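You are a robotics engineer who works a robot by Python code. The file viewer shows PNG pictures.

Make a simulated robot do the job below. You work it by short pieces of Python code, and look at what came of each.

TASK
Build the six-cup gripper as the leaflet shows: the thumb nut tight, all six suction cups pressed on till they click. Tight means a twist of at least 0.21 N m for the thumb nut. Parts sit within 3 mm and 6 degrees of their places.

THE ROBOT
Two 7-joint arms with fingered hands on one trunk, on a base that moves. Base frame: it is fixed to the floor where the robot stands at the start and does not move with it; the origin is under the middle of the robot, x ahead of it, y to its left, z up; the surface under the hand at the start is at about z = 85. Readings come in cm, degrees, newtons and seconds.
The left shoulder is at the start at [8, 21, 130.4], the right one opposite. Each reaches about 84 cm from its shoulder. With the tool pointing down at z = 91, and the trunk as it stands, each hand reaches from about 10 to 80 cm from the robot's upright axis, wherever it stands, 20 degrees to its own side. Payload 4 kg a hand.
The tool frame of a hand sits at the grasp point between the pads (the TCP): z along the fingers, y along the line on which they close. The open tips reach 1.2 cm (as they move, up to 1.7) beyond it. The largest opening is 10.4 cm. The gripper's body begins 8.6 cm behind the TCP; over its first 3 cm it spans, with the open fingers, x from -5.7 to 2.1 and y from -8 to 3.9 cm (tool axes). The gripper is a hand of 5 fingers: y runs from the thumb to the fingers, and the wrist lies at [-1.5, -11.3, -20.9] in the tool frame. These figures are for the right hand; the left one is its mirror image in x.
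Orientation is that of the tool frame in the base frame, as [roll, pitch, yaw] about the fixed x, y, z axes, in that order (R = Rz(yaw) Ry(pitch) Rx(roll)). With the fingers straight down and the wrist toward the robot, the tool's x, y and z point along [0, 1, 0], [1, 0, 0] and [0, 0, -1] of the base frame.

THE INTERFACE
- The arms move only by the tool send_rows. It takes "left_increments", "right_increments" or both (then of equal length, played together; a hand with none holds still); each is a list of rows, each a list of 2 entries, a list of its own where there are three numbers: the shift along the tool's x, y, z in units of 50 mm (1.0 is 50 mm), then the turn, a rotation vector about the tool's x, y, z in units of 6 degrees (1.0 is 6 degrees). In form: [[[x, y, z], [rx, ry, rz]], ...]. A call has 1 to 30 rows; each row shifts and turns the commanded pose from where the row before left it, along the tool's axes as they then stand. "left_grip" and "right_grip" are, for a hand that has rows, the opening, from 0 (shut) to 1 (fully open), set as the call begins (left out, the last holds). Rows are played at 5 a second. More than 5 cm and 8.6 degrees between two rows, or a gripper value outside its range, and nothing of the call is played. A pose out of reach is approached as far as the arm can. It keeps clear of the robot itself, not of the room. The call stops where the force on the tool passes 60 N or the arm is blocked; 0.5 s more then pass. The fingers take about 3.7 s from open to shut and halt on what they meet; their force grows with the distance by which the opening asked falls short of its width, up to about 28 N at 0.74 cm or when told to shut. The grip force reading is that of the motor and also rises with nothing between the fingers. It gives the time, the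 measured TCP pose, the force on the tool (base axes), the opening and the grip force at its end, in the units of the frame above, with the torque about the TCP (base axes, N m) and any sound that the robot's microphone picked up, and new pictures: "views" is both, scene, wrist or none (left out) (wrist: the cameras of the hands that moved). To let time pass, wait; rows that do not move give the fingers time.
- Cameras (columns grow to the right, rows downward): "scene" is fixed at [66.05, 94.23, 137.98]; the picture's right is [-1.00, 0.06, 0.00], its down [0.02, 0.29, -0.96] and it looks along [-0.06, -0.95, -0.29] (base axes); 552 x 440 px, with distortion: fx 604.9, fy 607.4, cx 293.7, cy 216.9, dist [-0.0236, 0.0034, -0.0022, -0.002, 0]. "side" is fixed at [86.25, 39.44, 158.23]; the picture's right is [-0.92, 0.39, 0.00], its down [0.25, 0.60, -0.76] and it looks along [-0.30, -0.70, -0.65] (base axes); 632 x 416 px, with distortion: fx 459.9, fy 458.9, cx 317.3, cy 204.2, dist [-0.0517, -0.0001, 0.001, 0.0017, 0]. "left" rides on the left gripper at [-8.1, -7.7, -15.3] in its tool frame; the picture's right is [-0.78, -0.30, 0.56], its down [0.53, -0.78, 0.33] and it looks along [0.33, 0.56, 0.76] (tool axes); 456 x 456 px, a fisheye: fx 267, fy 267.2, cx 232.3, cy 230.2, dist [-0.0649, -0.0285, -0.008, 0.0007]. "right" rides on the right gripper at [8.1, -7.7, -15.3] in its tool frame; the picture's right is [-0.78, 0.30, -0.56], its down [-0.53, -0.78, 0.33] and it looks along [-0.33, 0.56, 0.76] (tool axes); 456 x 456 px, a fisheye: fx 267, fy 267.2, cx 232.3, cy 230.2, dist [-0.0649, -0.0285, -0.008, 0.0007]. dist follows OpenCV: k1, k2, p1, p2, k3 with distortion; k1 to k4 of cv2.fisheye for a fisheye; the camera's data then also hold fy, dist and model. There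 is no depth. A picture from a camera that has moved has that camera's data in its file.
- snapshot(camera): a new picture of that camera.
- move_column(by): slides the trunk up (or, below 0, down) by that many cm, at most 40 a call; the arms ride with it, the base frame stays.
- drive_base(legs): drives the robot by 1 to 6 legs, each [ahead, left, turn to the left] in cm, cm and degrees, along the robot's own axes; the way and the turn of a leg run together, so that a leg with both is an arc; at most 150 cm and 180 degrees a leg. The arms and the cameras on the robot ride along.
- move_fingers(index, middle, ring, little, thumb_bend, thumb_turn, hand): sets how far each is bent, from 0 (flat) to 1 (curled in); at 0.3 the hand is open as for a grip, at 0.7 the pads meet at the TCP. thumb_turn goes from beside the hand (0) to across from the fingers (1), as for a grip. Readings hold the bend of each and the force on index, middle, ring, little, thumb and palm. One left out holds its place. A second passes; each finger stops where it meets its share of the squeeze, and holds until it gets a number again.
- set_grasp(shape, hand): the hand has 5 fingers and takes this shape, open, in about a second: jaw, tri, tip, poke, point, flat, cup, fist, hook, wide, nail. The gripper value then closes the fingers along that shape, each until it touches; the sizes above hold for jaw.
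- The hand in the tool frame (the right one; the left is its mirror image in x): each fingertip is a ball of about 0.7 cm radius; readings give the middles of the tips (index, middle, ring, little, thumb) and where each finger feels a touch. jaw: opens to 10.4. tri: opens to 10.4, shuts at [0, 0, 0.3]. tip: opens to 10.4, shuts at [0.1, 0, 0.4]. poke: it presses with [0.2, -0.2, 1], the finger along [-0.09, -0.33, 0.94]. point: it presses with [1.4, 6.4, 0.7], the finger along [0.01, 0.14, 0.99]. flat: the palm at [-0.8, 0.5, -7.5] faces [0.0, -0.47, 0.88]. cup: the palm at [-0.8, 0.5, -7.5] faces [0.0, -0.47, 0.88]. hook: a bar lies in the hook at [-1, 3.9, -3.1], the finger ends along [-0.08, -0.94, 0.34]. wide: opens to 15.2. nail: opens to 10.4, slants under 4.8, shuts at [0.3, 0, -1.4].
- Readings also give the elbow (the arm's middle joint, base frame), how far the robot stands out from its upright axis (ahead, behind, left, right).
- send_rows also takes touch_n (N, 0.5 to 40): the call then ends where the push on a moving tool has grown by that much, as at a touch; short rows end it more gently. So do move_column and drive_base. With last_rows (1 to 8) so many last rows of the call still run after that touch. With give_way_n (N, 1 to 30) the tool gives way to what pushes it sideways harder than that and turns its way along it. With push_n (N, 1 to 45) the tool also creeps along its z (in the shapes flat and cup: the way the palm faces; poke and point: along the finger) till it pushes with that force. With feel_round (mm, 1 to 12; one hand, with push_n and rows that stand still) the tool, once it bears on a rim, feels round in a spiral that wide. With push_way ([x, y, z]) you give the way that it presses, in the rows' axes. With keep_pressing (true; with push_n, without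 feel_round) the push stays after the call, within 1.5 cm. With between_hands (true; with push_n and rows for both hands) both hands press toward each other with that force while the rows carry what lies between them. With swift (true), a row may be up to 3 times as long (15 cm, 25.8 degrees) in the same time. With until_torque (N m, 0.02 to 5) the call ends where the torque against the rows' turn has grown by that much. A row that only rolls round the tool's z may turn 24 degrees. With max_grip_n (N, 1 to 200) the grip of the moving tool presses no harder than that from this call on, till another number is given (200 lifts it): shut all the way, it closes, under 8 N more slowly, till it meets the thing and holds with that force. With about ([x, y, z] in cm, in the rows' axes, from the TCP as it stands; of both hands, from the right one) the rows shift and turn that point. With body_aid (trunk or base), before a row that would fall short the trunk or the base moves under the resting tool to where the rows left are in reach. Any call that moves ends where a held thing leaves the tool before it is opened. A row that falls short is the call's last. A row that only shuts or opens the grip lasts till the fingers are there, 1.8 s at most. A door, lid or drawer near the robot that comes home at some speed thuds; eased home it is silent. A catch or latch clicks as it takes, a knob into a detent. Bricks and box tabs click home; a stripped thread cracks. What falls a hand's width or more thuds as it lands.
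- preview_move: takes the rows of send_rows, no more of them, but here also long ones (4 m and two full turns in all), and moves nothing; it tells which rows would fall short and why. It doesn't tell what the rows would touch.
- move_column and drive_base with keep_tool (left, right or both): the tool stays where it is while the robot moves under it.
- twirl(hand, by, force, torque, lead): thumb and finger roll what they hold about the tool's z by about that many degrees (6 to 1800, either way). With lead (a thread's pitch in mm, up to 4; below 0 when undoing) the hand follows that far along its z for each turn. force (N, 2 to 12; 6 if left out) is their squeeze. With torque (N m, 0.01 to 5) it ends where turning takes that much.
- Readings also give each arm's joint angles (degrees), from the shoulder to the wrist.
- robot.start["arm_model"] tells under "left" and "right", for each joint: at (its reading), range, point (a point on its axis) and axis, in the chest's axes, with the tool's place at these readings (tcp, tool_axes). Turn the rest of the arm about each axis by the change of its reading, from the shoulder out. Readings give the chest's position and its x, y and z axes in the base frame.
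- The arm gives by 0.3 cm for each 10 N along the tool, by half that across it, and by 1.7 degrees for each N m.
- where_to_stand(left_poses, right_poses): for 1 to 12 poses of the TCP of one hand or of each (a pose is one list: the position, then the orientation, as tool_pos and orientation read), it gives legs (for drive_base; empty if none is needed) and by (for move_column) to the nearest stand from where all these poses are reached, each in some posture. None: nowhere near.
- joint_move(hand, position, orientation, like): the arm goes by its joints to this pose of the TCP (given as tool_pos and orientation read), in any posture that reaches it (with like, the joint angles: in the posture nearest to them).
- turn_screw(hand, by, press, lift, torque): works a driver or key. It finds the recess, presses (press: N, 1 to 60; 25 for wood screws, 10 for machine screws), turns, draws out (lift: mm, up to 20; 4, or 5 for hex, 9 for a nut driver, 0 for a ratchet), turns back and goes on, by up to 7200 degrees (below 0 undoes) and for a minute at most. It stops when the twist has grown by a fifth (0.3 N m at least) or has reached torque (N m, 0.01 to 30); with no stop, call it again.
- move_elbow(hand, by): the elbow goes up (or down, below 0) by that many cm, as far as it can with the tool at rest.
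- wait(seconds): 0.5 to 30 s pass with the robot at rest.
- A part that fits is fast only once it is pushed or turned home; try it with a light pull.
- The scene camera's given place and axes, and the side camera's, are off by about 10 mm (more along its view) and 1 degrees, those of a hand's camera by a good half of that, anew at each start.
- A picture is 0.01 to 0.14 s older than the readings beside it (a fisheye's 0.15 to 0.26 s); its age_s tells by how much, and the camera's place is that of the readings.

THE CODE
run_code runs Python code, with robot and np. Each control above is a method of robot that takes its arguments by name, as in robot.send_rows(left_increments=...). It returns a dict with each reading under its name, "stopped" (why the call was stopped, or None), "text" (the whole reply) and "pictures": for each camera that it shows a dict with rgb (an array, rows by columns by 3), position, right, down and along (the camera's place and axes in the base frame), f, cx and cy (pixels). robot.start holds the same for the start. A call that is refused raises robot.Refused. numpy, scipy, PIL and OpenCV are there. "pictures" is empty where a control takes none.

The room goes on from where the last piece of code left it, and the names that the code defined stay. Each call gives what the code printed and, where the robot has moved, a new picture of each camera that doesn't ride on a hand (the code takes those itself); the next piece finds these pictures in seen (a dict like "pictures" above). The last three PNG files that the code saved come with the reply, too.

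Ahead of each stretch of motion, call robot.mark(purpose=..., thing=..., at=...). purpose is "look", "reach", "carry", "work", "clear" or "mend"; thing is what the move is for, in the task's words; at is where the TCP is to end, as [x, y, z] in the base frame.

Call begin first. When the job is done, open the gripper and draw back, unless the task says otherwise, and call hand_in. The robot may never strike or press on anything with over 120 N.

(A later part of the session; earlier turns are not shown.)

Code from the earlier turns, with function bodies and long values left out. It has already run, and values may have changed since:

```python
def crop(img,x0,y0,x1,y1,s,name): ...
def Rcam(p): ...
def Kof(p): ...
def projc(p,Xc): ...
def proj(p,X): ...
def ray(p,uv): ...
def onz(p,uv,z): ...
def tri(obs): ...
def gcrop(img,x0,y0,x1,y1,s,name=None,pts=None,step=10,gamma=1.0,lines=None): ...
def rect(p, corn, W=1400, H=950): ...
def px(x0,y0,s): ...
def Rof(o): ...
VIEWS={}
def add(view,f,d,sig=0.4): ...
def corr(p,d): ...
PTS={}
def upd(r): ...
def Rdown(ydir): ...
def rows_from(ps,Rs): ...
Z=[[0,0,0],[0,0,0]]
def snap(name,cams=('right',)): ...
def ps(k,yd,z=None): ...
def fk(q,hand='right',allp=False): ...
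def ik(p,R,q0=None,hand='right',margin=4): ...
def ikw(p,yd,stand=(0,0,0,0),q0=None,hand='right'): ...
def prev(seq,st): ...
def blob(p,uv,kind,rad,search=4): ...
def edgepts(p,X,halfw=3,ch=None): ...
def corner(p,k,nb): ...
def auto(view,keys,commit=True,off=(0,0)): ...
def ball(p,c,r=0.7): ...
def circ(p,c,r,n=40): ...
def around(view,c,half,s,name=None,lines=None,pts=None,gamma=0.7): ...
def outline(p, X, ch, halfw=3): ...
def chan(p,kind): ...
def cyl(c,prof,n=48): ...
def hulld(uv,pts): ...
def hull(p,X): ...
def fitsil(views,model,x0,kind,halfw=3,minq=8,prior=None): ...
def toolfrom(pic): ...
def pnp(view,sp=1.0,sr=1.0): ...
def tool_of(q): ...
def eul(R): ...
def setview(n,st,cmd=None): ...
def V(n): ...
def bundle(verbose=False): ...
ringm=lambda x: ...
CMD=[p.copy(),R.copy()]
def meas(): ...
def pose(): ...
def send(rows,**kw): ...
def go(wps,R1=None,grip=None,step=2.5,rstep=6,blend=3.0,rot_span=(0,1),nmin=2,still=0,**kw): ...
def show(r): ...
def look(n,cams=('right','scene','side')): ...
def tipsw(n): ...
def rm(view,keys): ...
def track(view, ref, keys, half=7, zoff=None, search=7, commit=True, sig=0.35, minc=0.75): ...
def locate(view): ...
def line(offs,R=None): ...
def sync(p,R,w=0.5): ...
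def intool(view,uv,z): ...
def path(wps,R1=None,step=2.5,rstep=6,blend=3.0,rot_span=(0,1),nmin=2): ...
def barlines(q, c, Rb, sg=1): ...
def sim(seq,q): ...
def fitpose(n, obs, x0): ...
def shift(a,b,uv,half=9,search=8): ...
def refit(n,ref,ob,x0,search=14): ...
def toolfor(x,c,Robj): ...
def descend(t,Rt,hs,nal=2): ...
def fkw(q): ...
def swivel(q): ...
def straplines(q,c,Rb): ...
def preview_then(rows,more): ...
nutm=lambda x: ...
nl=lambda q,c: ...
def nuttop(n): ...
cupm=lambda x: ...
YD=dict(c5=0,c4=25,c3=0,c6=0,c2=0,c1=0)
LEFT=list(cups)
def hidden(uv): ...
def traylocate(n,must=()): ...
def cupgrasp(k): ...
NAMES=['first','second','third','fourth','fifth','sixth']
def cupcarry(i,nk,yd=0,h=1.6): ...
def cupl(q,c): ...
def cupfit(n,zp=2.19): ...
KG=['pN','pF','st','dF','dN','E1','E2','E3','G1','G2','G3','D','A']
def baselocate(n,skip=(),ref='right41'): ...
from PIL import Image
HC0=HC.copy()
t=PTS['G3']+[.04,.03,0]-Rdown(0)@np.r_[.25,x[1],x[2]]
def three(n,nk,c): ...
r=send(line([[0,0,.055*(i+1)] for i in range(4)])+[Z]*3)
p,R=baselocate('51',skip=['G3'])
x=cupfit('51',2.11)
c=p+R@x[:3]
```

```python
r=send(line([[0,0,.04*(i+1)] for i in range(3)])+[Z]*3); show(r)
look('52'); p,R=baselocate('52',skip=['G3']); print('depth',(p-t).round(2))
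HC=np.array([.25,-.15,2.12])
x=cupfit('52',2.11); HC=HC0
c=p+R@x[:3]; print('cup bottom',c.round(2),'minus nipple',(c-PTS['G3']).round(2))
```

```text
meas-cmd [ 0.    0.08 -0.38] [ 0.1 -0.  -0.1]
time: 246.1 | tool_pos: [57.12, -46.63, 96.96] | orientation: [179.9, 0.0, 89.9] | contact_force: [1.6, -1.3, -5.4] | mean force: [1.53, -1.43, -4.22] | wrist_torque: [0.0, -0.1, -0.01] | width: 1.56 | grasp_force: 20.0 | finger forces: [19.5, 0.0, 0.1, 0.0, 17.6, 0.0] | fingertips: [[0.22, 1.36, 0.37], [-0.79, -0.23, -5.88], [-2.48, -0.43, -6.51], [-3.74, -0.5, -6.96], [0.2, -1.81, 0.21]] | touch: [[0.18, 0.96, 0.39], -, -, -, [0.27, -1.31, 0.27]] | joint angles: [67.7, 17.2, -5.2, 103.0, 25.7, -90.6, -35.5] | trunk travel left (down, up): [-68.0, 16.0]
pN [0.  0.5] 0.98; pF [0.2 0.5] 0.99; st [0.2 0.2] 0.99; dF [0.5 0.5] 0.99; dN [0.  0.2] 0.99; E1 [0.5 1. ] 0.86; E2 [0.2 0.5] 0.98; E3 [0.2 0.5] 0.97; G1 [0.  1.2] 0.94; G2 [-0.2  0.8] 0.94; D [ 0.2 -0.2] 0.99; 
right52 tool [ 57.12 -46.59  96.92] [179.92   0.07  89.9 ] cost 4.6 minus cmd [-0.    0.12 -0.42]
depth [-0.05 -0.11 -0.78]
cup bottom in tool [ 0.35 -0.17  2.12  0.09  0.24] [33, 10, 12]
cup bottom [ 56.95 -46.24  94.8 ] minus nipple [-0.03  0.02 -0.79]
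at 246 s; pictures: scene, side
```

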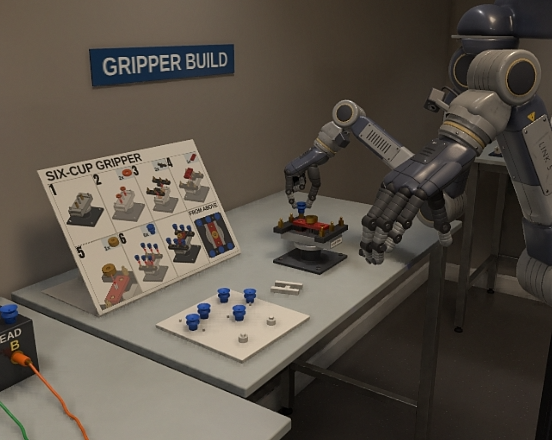

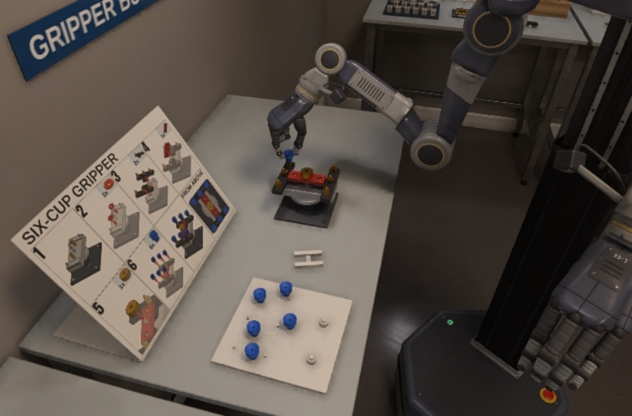

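```python
CMD[:]=[p+[0,0,.12],Rdown(0)]
robot.mark(purpose='clear',thing='first suction cup',at=(p+[0,0,4]).round(1).tolist())
r=send([Z],right_grip=.37); show(r)
DONE=['G3']
def cupreach(i,k):
    p,R=pose(); t=cupgrasp(k)
    robot.mark(purpose='reach',thing=NAMES[i]+' suction cup',at=t.round(1).tolist())
    r=go([p+[0,0,4.2],np.r_[t[:2],99.5],t+[0,0,2.2]],Rdown(YD[k]),step=3,blend=[2,5],rot_span=(.15,.85),still=1); show(r); return t
if 'pop' not in r['text'] and r['right_width']>3:
    t=cupreach(1,'c4')
    look('53'); p,R=traylocate('53',must=['c4'])
    around('side53',PTS['G3']+[0,0,1],40,9,'a.png'); around('scene53',PTS['G3']+[0,0,1],40,9,'b.png')
    Image.fromarray(V('right53')['rgb']).resize((912,912),Image.LANCZOS).save('c.png')
```

```text
meas-cmd [-0.04 -0.02 -0.04] [0. 0. 0.]
time: 248.0 | tool_pos: [57.08, -46.61, 97.0] | orientation: [180.0, 0.0, 90.0] | contact_force: [0.2, 0.1, 0.3] | mean force: [0.46, -0.49, -0.3] | wrist_torque: [0.03, -0.03, -0.01] | width: 4.1 | grasp_force: 0.0 | finger forces: [0.1, 0.0, 0.1, 0.0, 0.0, 0.0] | fingertips: [[-0.01, 2.7, 0.35], [-0.93, -0.39, -4.8], [-2.53, -0.7, -5.8], [-3.63, -0.87, -6.34], [0.01, -2.67, 0.35]] | joint angles: [67.7, 17.4, -5.2, 102.8, 25.7, -90.7, -35.6]
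meas-cmd [ 0.05 -0.04  0.07] [ 0.05  0.13 -0.3 ]
time: 253.0 | tool_pos: [69.21, -15.53, 90.1] | orientation: [-179.9, -0.1, 114.7] | contact_force: [-0.2, 0.1, 0.6] | wrist_torque: [-0.04, 0.0, -0.01] | width: 4.05 | grasp_force: 0.0 | finger forces: [0.0, 0.0, 0.0, 0.0, 0.0, 0.0] | fingertips: [[-0.01, 2.7, 0.35], [-0.89, -0.42, -4.65], [-2.45, -0.64, -5.65], [-3.56, -0.84, -6.22], [0.01, -2.67, 0.35]] | joint angles: [31.9, 22.1, -25.6, 84.1, 16.7, -67.6, -11.3]
c1 [0.4 0.5] 32; c2 [0.7 0.9] 39; c4 [0.9 0.8] 35; c6 [0.8 0.8] 50; A [0.8 0.2] 0; B [ 0.5 -0. ] 0; C [0.7 0.7] 0; 
right53 tool [ 69.18 -15.44  90.  ] [-179.9    -0.08  114.66] cost 2.5 minus cmd [ 0.02  0.06 -0.03]
side53 crop x0,y0,s 248 114 9
scene53 crop x0,y0,s 261 165 9
at 253 s; pictures: scene, side, a.png, b.png, c.png
```

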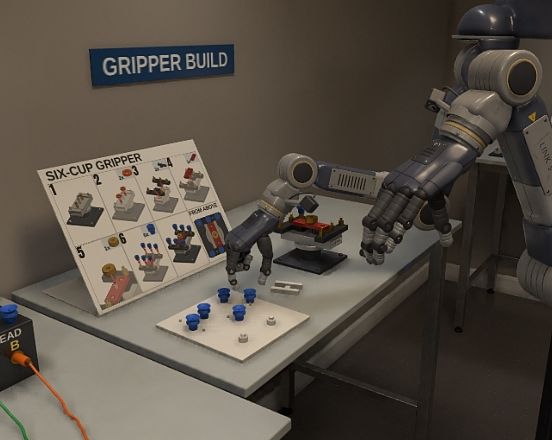

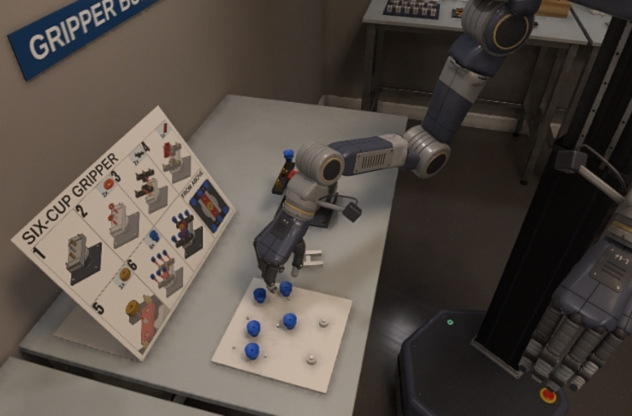

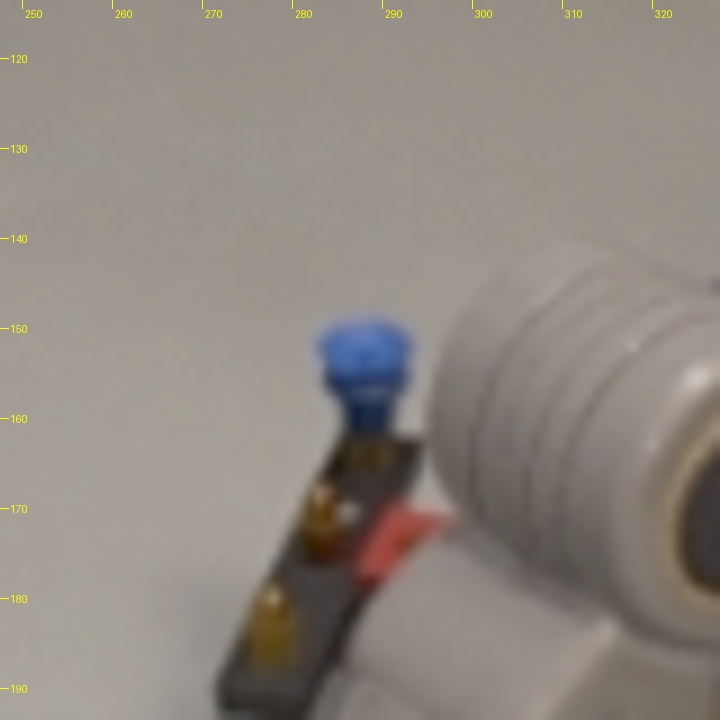

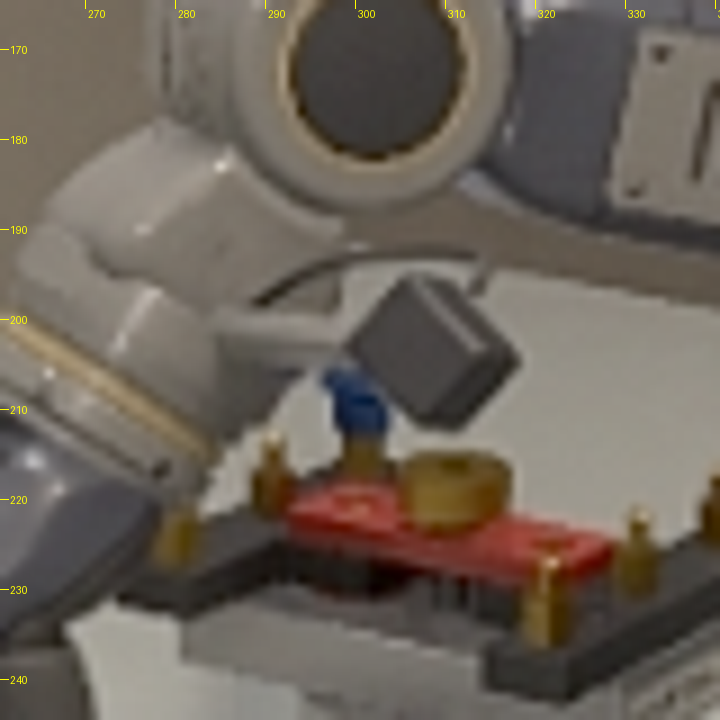

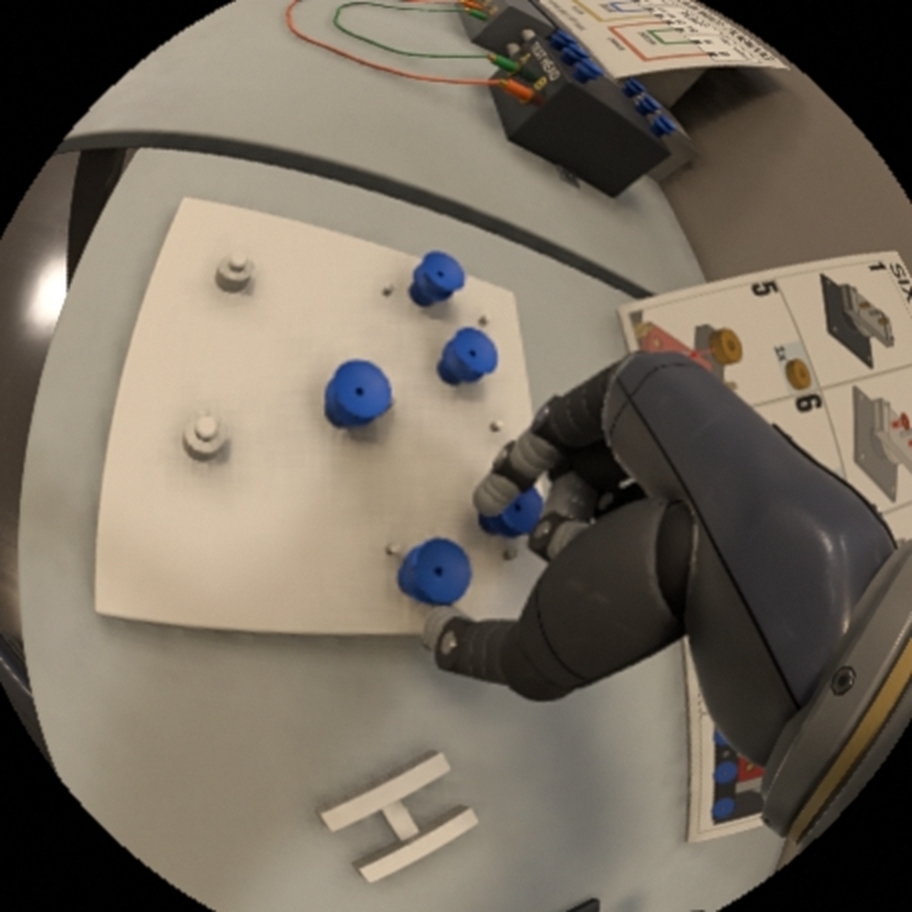

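```python
def cupdown(k,n,p):
    CMD[0]+=(p-CMD[0])*.7
    r=go([cupgrasp(k)],Rdown(YD[k]),step=.8,grip=.33); show(r)
    look(n); p,R=traylocate(n,must=[k])
    ct=R.T@(PTS[k]-p); print('cup dot in tool',ct.round(2)); return ct,r
ct,r=cupdown('c4','54',p)
if abs(ct[0]-.04)<.16 and abs(ct[1]+.1)<.3 and not r['stopped']:
    r=send([Z],right_grip=0,max_grip_n=14); show(r)
look('55')
around('side55',PTS['c4'],40,9,'a.png'); around('scene55',PTS['c4'],40,9,'b.png'); around('right55',PTS['c4'],60,6,'c.png')
```

```text
meas-cmd [-0.03  0.09 -0.09] [ 0.05  0.13 -0.3 ]
time: 254.4 | tool_pos: [69.13, -15.4, 87.74] | orientation: [-179.9, -0.1, 114.7] | contact_force: [-0.3, 0.5, 0.5] | wrist_torque: [-0.02, 0.02, 0.0] | width: 3.28 | grasp_force: 0.2 | finger forces: [0.0, 0.0, 0.0, 0.0, 0.0, 0.0] | fingertips: [[-0.03, 2.41, 0.43], [-0.8, -0.34, -4.68], [-2.47, -0.65, -5.52], [-3.61, -0.86, -6.22], [0.03, -2.47, 0.3]] | joint angles: [31.7, 20.7, -25.7, 81.3, 16.4, -63.7, -12.2]
c1 [-0.6  1.5] 29; c2 [-0.4  2.1] 31; c4 [-0.3  1.6] 28; c6 [-0.4  2.3] 53; A [0.1 2.1] 0; B [-0.4  1.4] 0; C [0.8 2.3] 0; 
right54 tool [ 69.13 -15.3   87.81] [-179.95   -0.06  114.67] cost 6.3 minus cmd [-0.03  0.19 -0.02]
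cup dot in tool [-0.17 -0.15  0.08]
side55 crop x0,y0,s 245 247 9
scene55 crop x0,y0,s 210 252 9
right55 crop x0,y0,s 177 219 6
at 254 s; pictures: scene, side, a.png, b.png, c.png
```

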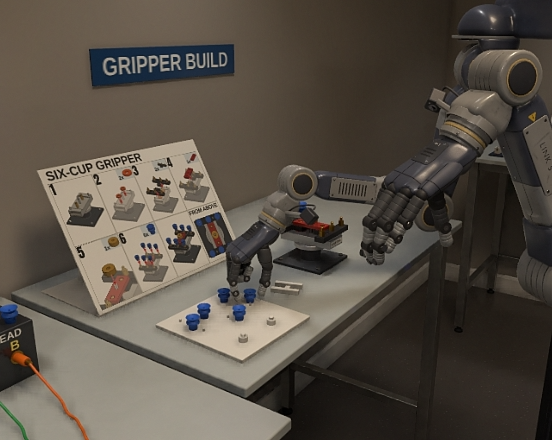

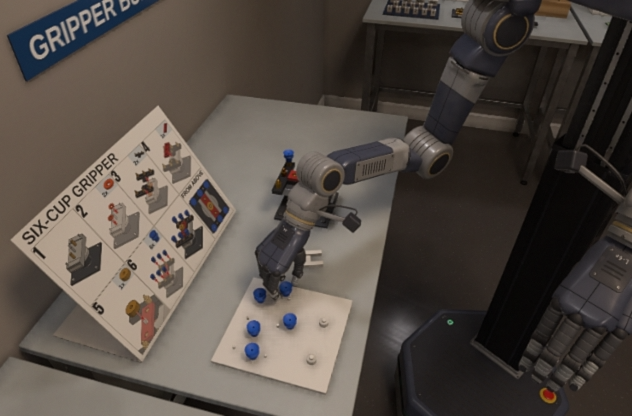

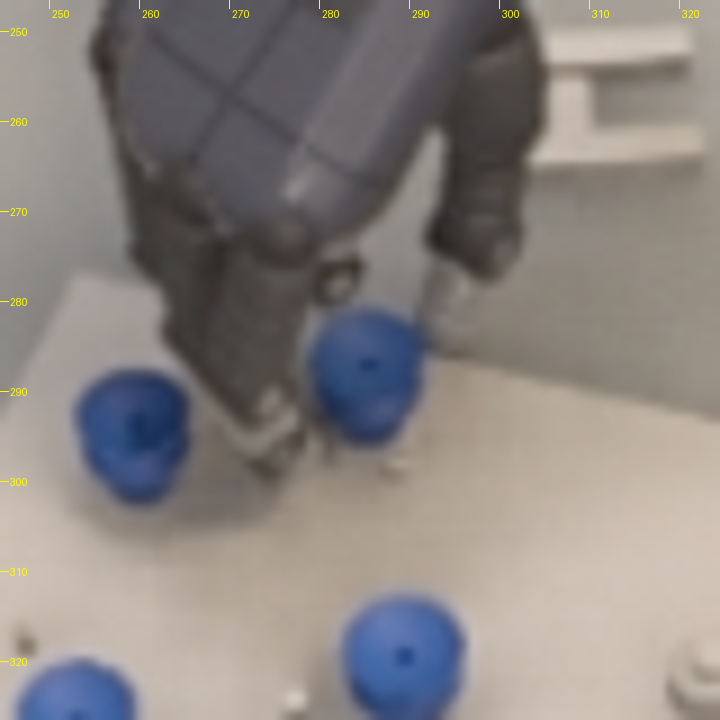

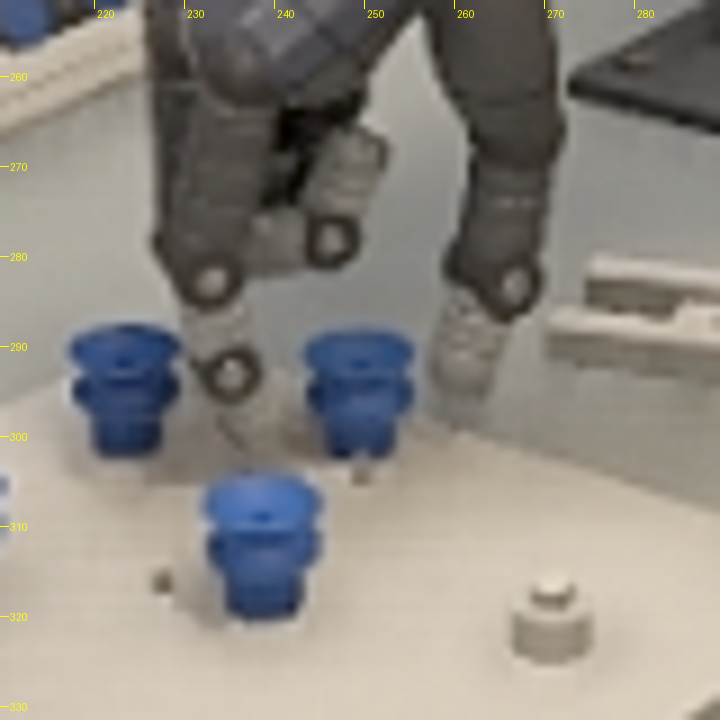

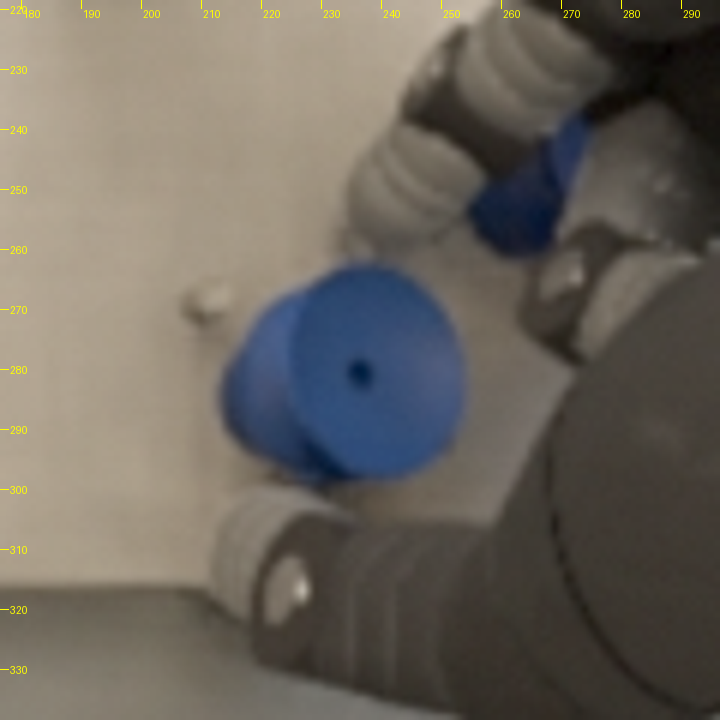

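```python
def cupgrip(ct):
    d=np.array([ct[0]-.03,ct[1]+.1,0])*.85
    if np.linalg.norm(d)<.08: r=send([Z],right_grip=0,max_grip_n=14)
    else: r=send([[list(d/5),[0,0,0]]]+[Z]*6,right_grip=0,max_grip_n=14)
    show(r); return r
r=cupgrip(ct)
look('56'); p,R=traylocate('56'); x=cupfit('56')
around('side56',PTS['c4'],40,9,'a.png'); around('scene56',PTS['c4'],40,9,'b.png'); around('right56',PTS['c4'],60,6,'c.png')
```

```text
meas-cmd [-0.06  0.13  0.03] [ 0.05  0.13 -0.3 ]
time: 256.2 | tool_pos: [69.13, -15.54, 87.86] | orientation: [-179.9, -0.1, 114.7] | contact_force: [0.0, -0.5, 0.2] | mean force: [0.13, -0.11, 0.15] | wrist_torque: [0.01, -0.02, -0.01] | width: 1.84 | grasp_force: 14.0 | finger forces: [13.1, 0.0, 0.1, 0.1, 12.9, 0.0] | fingertips: [[0.04, 1.45, 0.41], [-0.81, -0.38, -5.59], [-2.41, -0.61, -6.38], [-3.56, -0.78, -6.89], [0.01, -1.66, 0.26]] | touch: [[0.07, 1.13, 0.4], -, -, -, [0.04, -1.24, 0.37]] | joint angles: [31.9, 20.6, -25.6, 81.4, 16.5, -63.7, -12.6]
c1 [ 0.6 -0.3] 25; c2 [0.9 0.2] 36; c6 [ 0.8 -0.2] 54; A [1.1 0.8] 0; B [ 0.3 -0.8] 0; C [0.  0.6] 0; 
right56 tool [ 69.15 -15.48  87.69] [-179.89   -0.04  114.71] cost 5.1 minus cmd [-0.04  0.19 -0.14]
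cup bottom in tool [ 0.1  -0.17  1.75 -0.06 -0.91] [32, 11, 13]
side56 crop x0,y0,s 245 247 9
scene56 crop x0,y0,s 210 252 9
right56 crop x0,y0,s 176 219 6
at 256 s; pictures: scene, side, a.png, b.png, c.png
```

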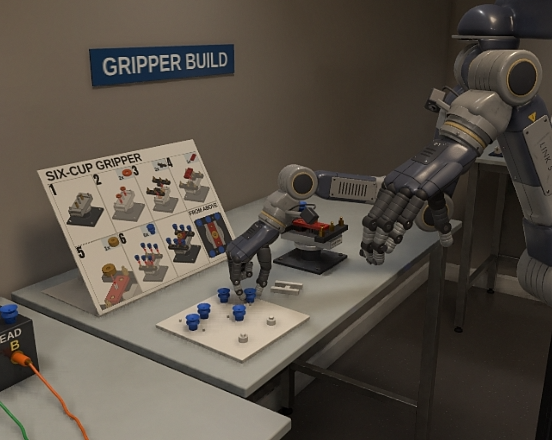

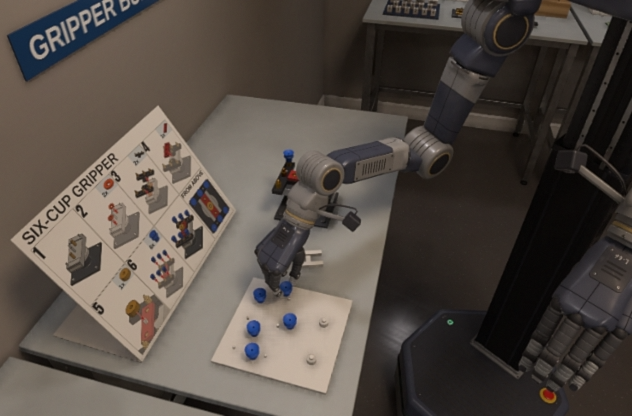

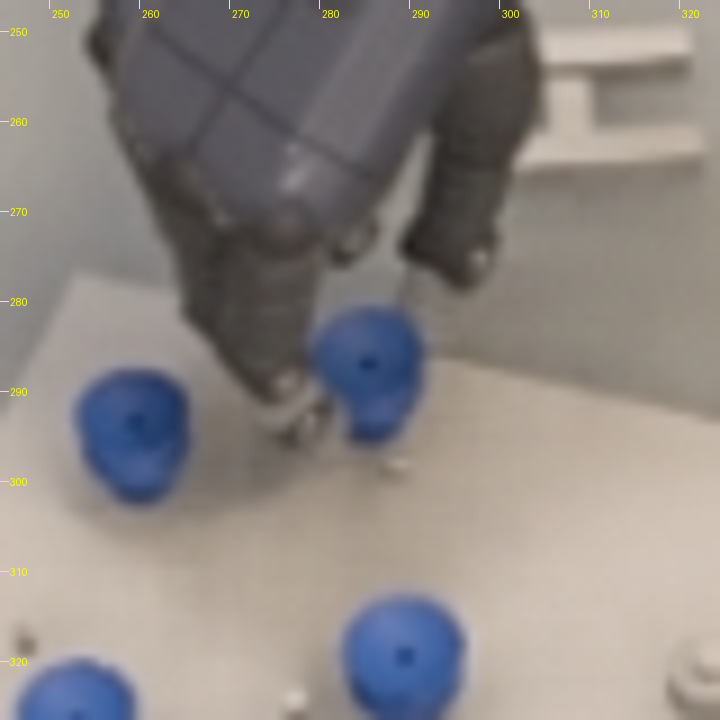

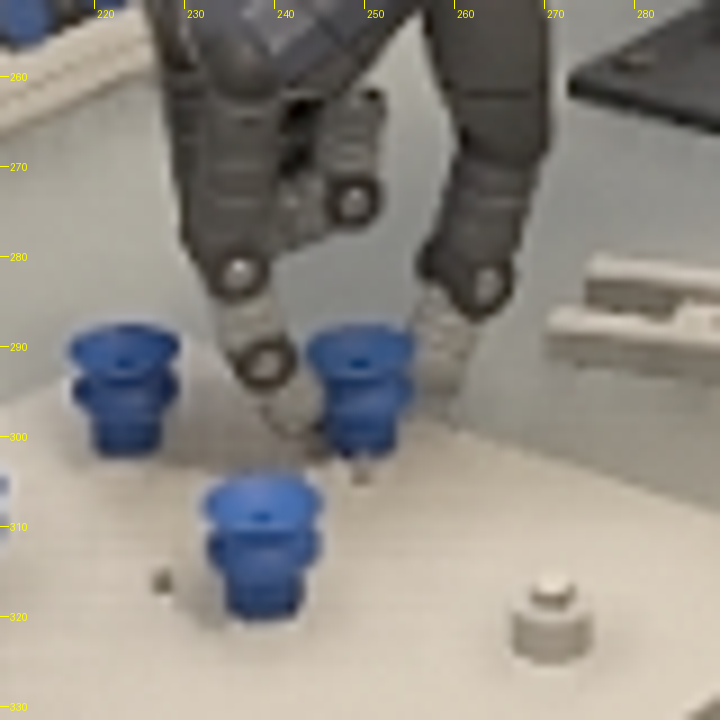

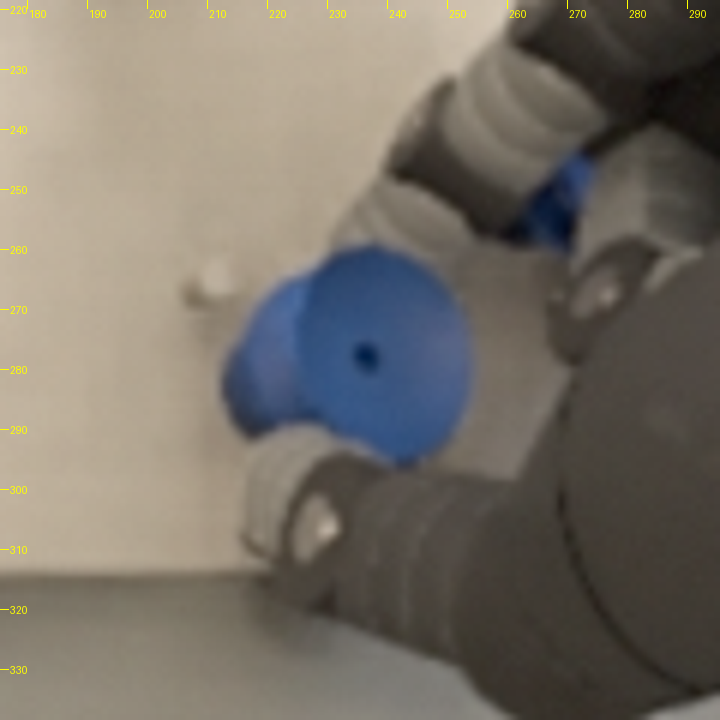

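```python
LEFT.remove('c4'); CMD[0]+=(p-CMD[0])*.5
HC=np.array([.1,-.17,2.05]); HC0=HC.copy()
t=cupcarry(1,'E3',h=1.2)
look('57'); p,R=baselocate('57',skip=DONE+['E3']); x=cupfit('57',2.05)
c=p+R@x[:3]; print('cup bottom',c.round(2),'minus nipple',(c-PTS['E3']).round(2)); three('57','E3',c)
```

```text
meas-cmd [ 0.11 -0.02 -0.  ] [0.  0.  0.2]
time: 261.1 | tool_pos: [48.29, -39.84, 98.84] | orientation: [180.0, 0.0, 90.2] | contact_force: [0.2, 0.8, -1.1] | wrist_torque: [0.04, -0.01, 0.01] | width: 1.67 | grasp_force: 13.7 | finger forces: [13.2, 0.0, 0.0, 0.0, 13.1, 0.1] | fingertips: [[0.04, 1.45, 0.41], [-0.78, -0.21, -5.82], [-2.52, -0.36, -6.62], [-3.72, -0.5, -7.13], [0.2, -1.67, 0.3]] | touch: [[0.08, 1.04, 0.46], -, -, -, [0.08, -1.19, 0.34]] | joint angles: [65.0, 0.0, 1.8, 126.2, 26.7, -98.1, -36.8]
pN [-0.2 -0.5] 0.74; st [ 1.  -0.8] 0.8; dN [ 0.2 -0.5] 0.92; E1 [-4.8  2.2] 0.52; E2 [-4.5  1.2] 0.68; G1 [-3.5  2.2] 0.83; D [-0.2  0.2] 0.97; 
right57 tool [ 48.16 -39.84  98.78] [179.95   0.01  90.02] cost 0.9 minus cmd [-0.02 -0.01 -0.06]
cup bottom in tool [ 0.17 -0.09  1.95  1.    1.45] [33, 10, 12]
cup bottom [ 48.07 -39.67  96.83] minus nipple [0.06 0.05 1.24]
side57 crop x0,y0,s 304 130 12
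scene57 crop x0,y0,s 311 182 12
right57 crop x0,y0,s 173 239 8
at 261 s; pictures: scene, side, a.png, b.png, c.png
```

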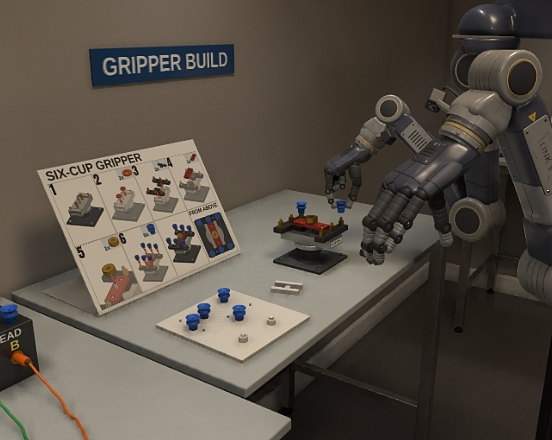

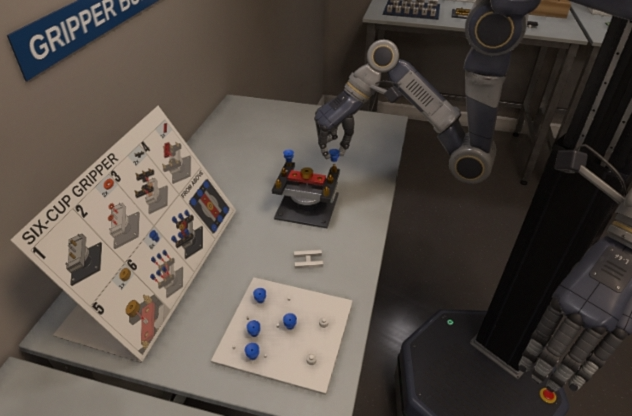

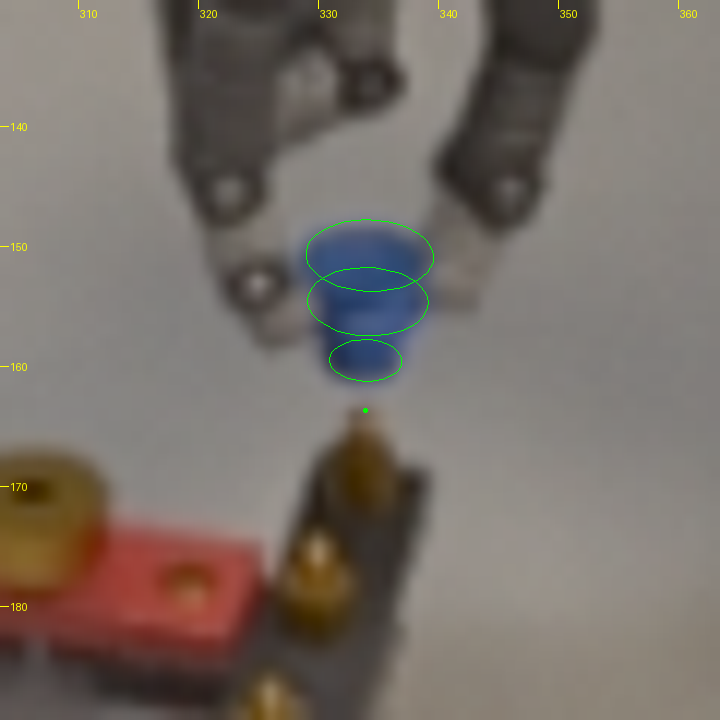

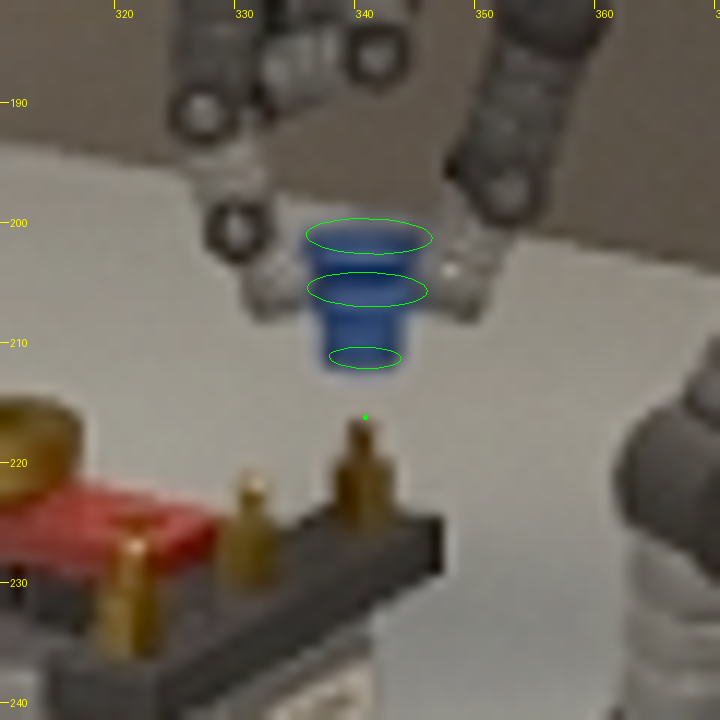

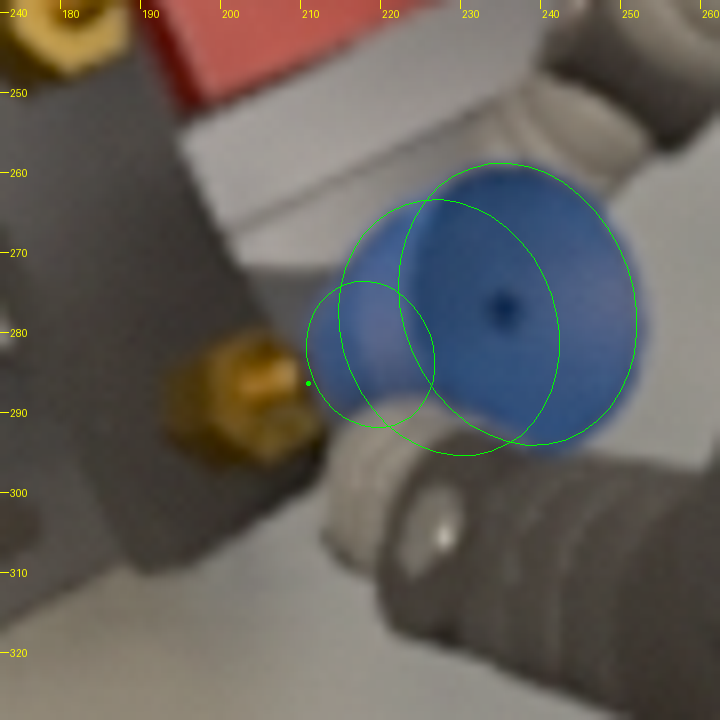

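```python
q=V('right57'); print(KG,{k:proj(q,PTS[k])[0].round(1) for k in KG})
gcrop(q['rgb'],130,150,290,310,6,'a.png',pts=[proj(q,PTS[k])[0] for k in KG])
print([k for k in VIEWS] if 'VIEWS' in globals() else None)
```

```text
['pN', 'pF', 'st', 'dF', 'dN', 'E1', 'E2', 'E3', 'G1', 'G2', 'G3', 'D', 'A'] {'pN': array([202.1, 231.5]), 'pF': array([247.4, 213.7]), 'st': array([232.4, 217.8]), 'dF': array([267.2, 228. ]), 'dN': array([164. , 221.1]), 'E1': array([161.8, 187. ]), 'E2': array([185.3, 235.6]), 'E3': array([211.1, 286.5]), 'G1': array([251.4, 166. ]), 'G2': array([270.9, 202. ]), 'G3': array([290. , 239.6]), 'D': array([151.7,  96. ]), 'A': array([130.7,  40.8])}
['scene0', 'side0', 'left0', 'right0', 'right1', 'left1', 'scene1', 'side1', 'right2', 'scene2', 'side2', 'right3', 'scene3', 'side3', 'right4', 'scene4', 'side4', 'right5', 'scene5', 'side5', 'right6', 'scene6', 'side6', 'right7', 'scene7', 'side7', 'right8', 'scene8', 'side8', 'right9', 'scene9', 'side9', 'right10', 'scene10', 'side10', 'right11', 'scene11', 'side11', 'right12', 'scene12', 'side12', 'right13', 'scene13', 'side13', 'right14', 'scene14', 'side14', 'right15', 'scene15', 'side15', 'right16', 'scene16', 'side16', 'right17', 'scene17', 'side17', 'right18', 'scene18', 'side18', 'right19', 'scene19', 'side19', 'right20', 'scene20', 'side20', 'right21', 'scene21', 'side21', 'right22', 'scene22', 'side22', 'right23', 'scene23', 'side23', 'right24', 'scene24', 'side24', 'right25', 'scene25', 'side25', 'right26', 'scene26', 'side26', 'right27', 'scene27', 'side27', 'right28', 'scene28', 'side28', 'right29', 'scene29', 'side29', 'right30', 'right31', 'scene31', 'side31', 'right32', 'scene32', 'side32', 'right33', 'scene33', 'side33', 'right34', 'scene34', 'side34', 'right35', 'scene35', 'side35',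 'right36', 'right37', 'scene37', 'side37', 'right38', 'scene38', 'side38', 'right39', 'right40', 'scene40', 'side40', 'right41', 'scene41', 'side41', 'right42', 'scene42', 'side42', 'right43', 'scene43', 'side43', 'right44', 'scene44', 'side44', 'right45', 'scene45', 'side45', 'right46', 'scene46', 'side46', 'right47', 'scene47', 'side47', 'right48', 'scene48', 'side48', 'right49', 'scene49', 'side49', 'right50', 'scene50', 'side50', 'right51', 'scene51', 'side51', 'right52', 'scene52', 'side52', 'right53', 'scene53', 'side53', 'right54', 'scene54', 'side54', 'right55', 'scene55', 'side55', 'right56', 'scene56', 'side56', 'right57', 'scene57', 'side57']
at 261 s; pictures: a.png
```

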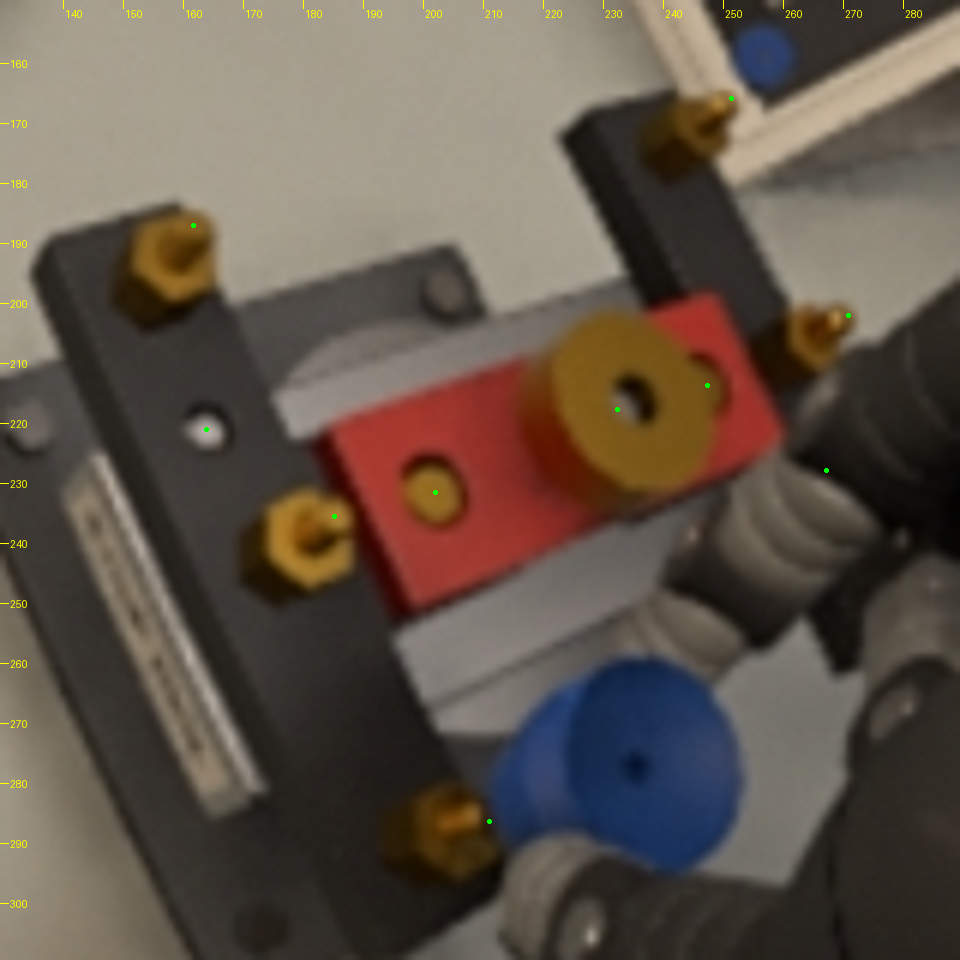

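```python
REFS=['right41','right57']
def baseloc(n,nk):
    q=V('right'+n); ref=min(REFS,key=lambda k:np.linalg.norm(V(k)['position']-q['position']))
    return baselocate(n,skip=DONE+[nk],ref=ref)
def cupstate(n,nk,zp):
    look(n); p,R=baseloc(n,nk); x=cupfit(n,zp); c=p+R@x[:3]; e=c-PTS[nk]; print('cup minus nipple',e.round(2)); return p,x,c,e
def lower(e,hs,gain=.8,nal=2,**kw):
    return send(line([np.r_[-gain*e[:2]*min(1,(i+1)/nal),h-e[2]] for i,h in enumerate(hs)],Rdown(0)),**kw)
e=c-PTS['E3']; CMD[0]=p.copy()
robot.mark(purpose='work',thing='second suction cup',at=(p-e-[0,0,.85]).round(1).tolist())
r=lower(e,[.9,.6,.4,.3],max_grip_n=20); show(r)
p,x,c,e=cupstate('58','E3',2.0)
three('58','E3',c)
```

```text
meas-cmd [-0.02  0.03  0.01] [0.  0.  0.2]
time: 262.3 | tool_pos: [48.09, -39.85, 97.85] | orientation: [180.0, 0.0, 90.2] | contact_force: [-0.2, -0.1, -0.6] | wrist_torque: [0.04, 0.01, -0.03] | width: 1.64 | grasp_force: 20.4 | finger forces: [18.8, 0.0, 0.0, 0.1, 18.9, 0.0] | fingertips: [[0.53, 1.52, 0.42], [-0.78, -0.21, -5.82], [-2.52, -0.36, -6.62], [-3.72, -0.5, -7.13], [-0.01, -1.73, 0.31]] | touch: [[0.42, 1.08, 0.38], -, -, -, [0.13, -1.16, 0.26]] | joint angles: [65.1, -1.4, 2.0, 125.4, 26.7, -96.2, -38.0]
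pN [0.2 0.2] 0.98; st [0.5 0. ] 0.99; dN [0. 0.] 0.98; E1 [0.2 0.2] 0.98; E2 [0.2 0.5] 0.97; G1 [-0.8  1.2] 0.88; D [ 0.  -0.2] 0.99; A [ 0.  -0.5] 0.99; 
right58 tool [ 48.13 -39.9   97.86] [179.99   0.04  90.04] cost 1.4 minus cmd [ 0.02 -0.02  0.01]
cup bottom in tool [ 0.21 -0.12  1.84  1.56  0.59] [32, 11, 13]
cup minus nipple [0.   0.03 0.43]
side58 crop x0,y0,s 304 130 12
scene58 crop x0,y0,s 311 182 12
right58 crop x0,y0,s 179 236 8
at 262 s; pictures: scene, side, a.png, b.png, c.png
```

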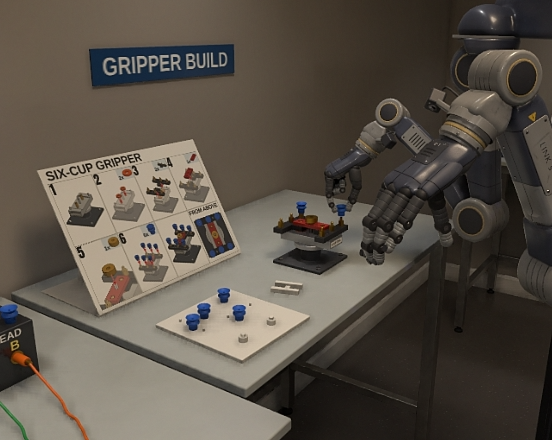

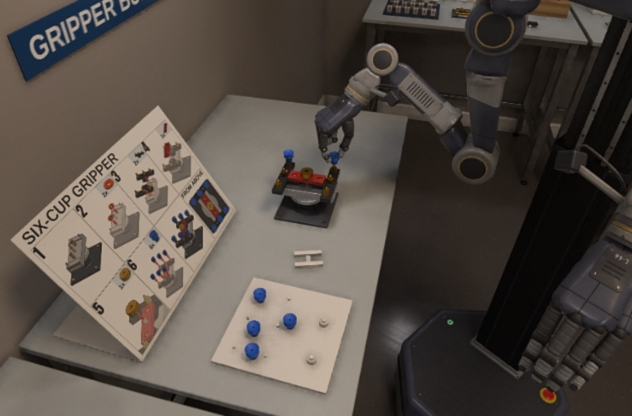

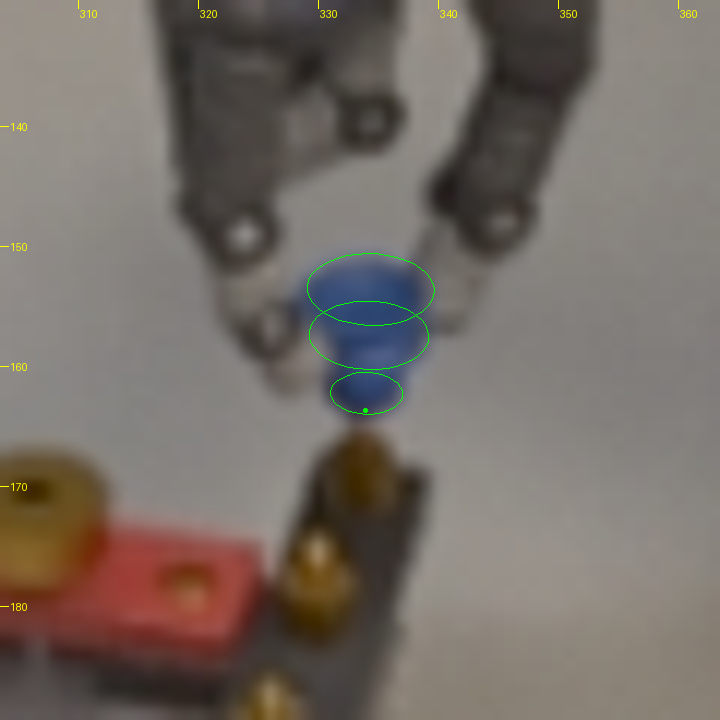

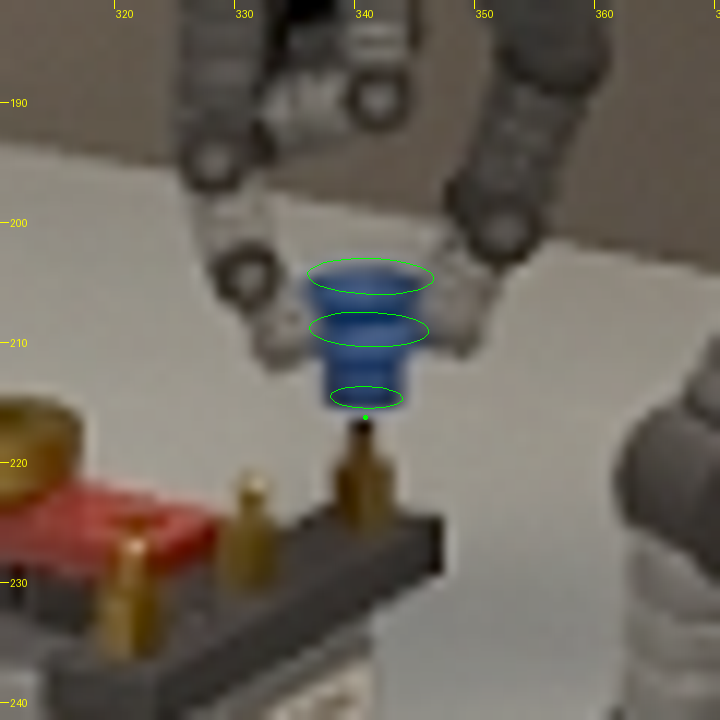

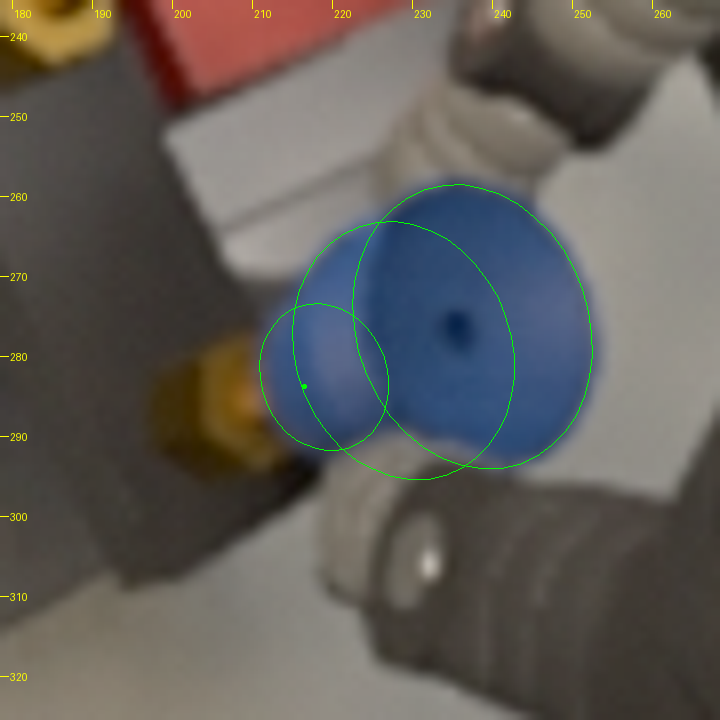

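```python
def press(e):
    hs=list(np.arange(e[2]-.1,-.5,-.12))
    r=lower(e,hs,touch_n=5); show(r)
    if r['stopped']: return r
    d=hs[-1]+.56+1.15
    n=int(round(d/.085))
    r=send(line([[0,0,-d*(i+1)/n] for i in range(n)]),touch_n=14); show(r); return r
CMD[0]=p.copy()
r=press(e)
p,x,c,e=cupstate('59','E3',1.9)
three('59','E3',c)
```

```text
time: 264.2 | tool_pos: [48.13, -40.03, 97.44] | orientation: [180.0, 0.0, 90.2] | contact_force: [0.1, -0.2, 0.0] | wrist_torque: [0.0, 0.01, -0.01] | width: 1.66 | grasp_force: 19.8 | finger forces: [20.0, 0.0, 0.0, 0.0, 19.9, 0.1] | fingertips: [[0.23, 1.52, 0.36], [-0.78, -0.21, -5.82], [-2.52, -0.36, -6.62], [-3.72, -0.5, -7.13], [0.1, -1.73, 0.33]] | touch: [[0.16, 1.05, 0.39], -, -, -, [0.04, -1.2, 0.29]] | joint angles: [65.0, -2.0, 2.2, 125.0, 26.7, -95.4, -38.5] | stopped in row 7 (right hand): the force on the tool changed by as much as was asked; the commanded pose now lies on the row's line, as far along as the tool got
pN [0.5 1.5] 0.98; st [0.2 1. ] 0.99; dN [0.2 1.2] 0.98; E1 [0.2 1.8] 0.97; E2 [0.  1.8] 0.98; G1 [-1.5  3. ] 0.87; D [0.  0.5] 0.99; A [0.  0.2] 0.99; 
right59 tool [ 48.15 -39.91  97.43] [-179.98   -0.05   90.07] cost 2.2 minus cmd [ 0.02  0.12 -0.01]
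cup bottom in tool [ 0.31 -0.09  1.84 -0.3   1.77] [34, 11, 13]
cup minus nipple [0.05 0.12 0.01]
side59 crop x0,y0,s 304 130 12
scene59 crop x0,y0,s 311 182 12
right59 crop x0,y0,s 182 236 8
at 264 s; pictures: scene, side, a.png, b.png, c.png
```

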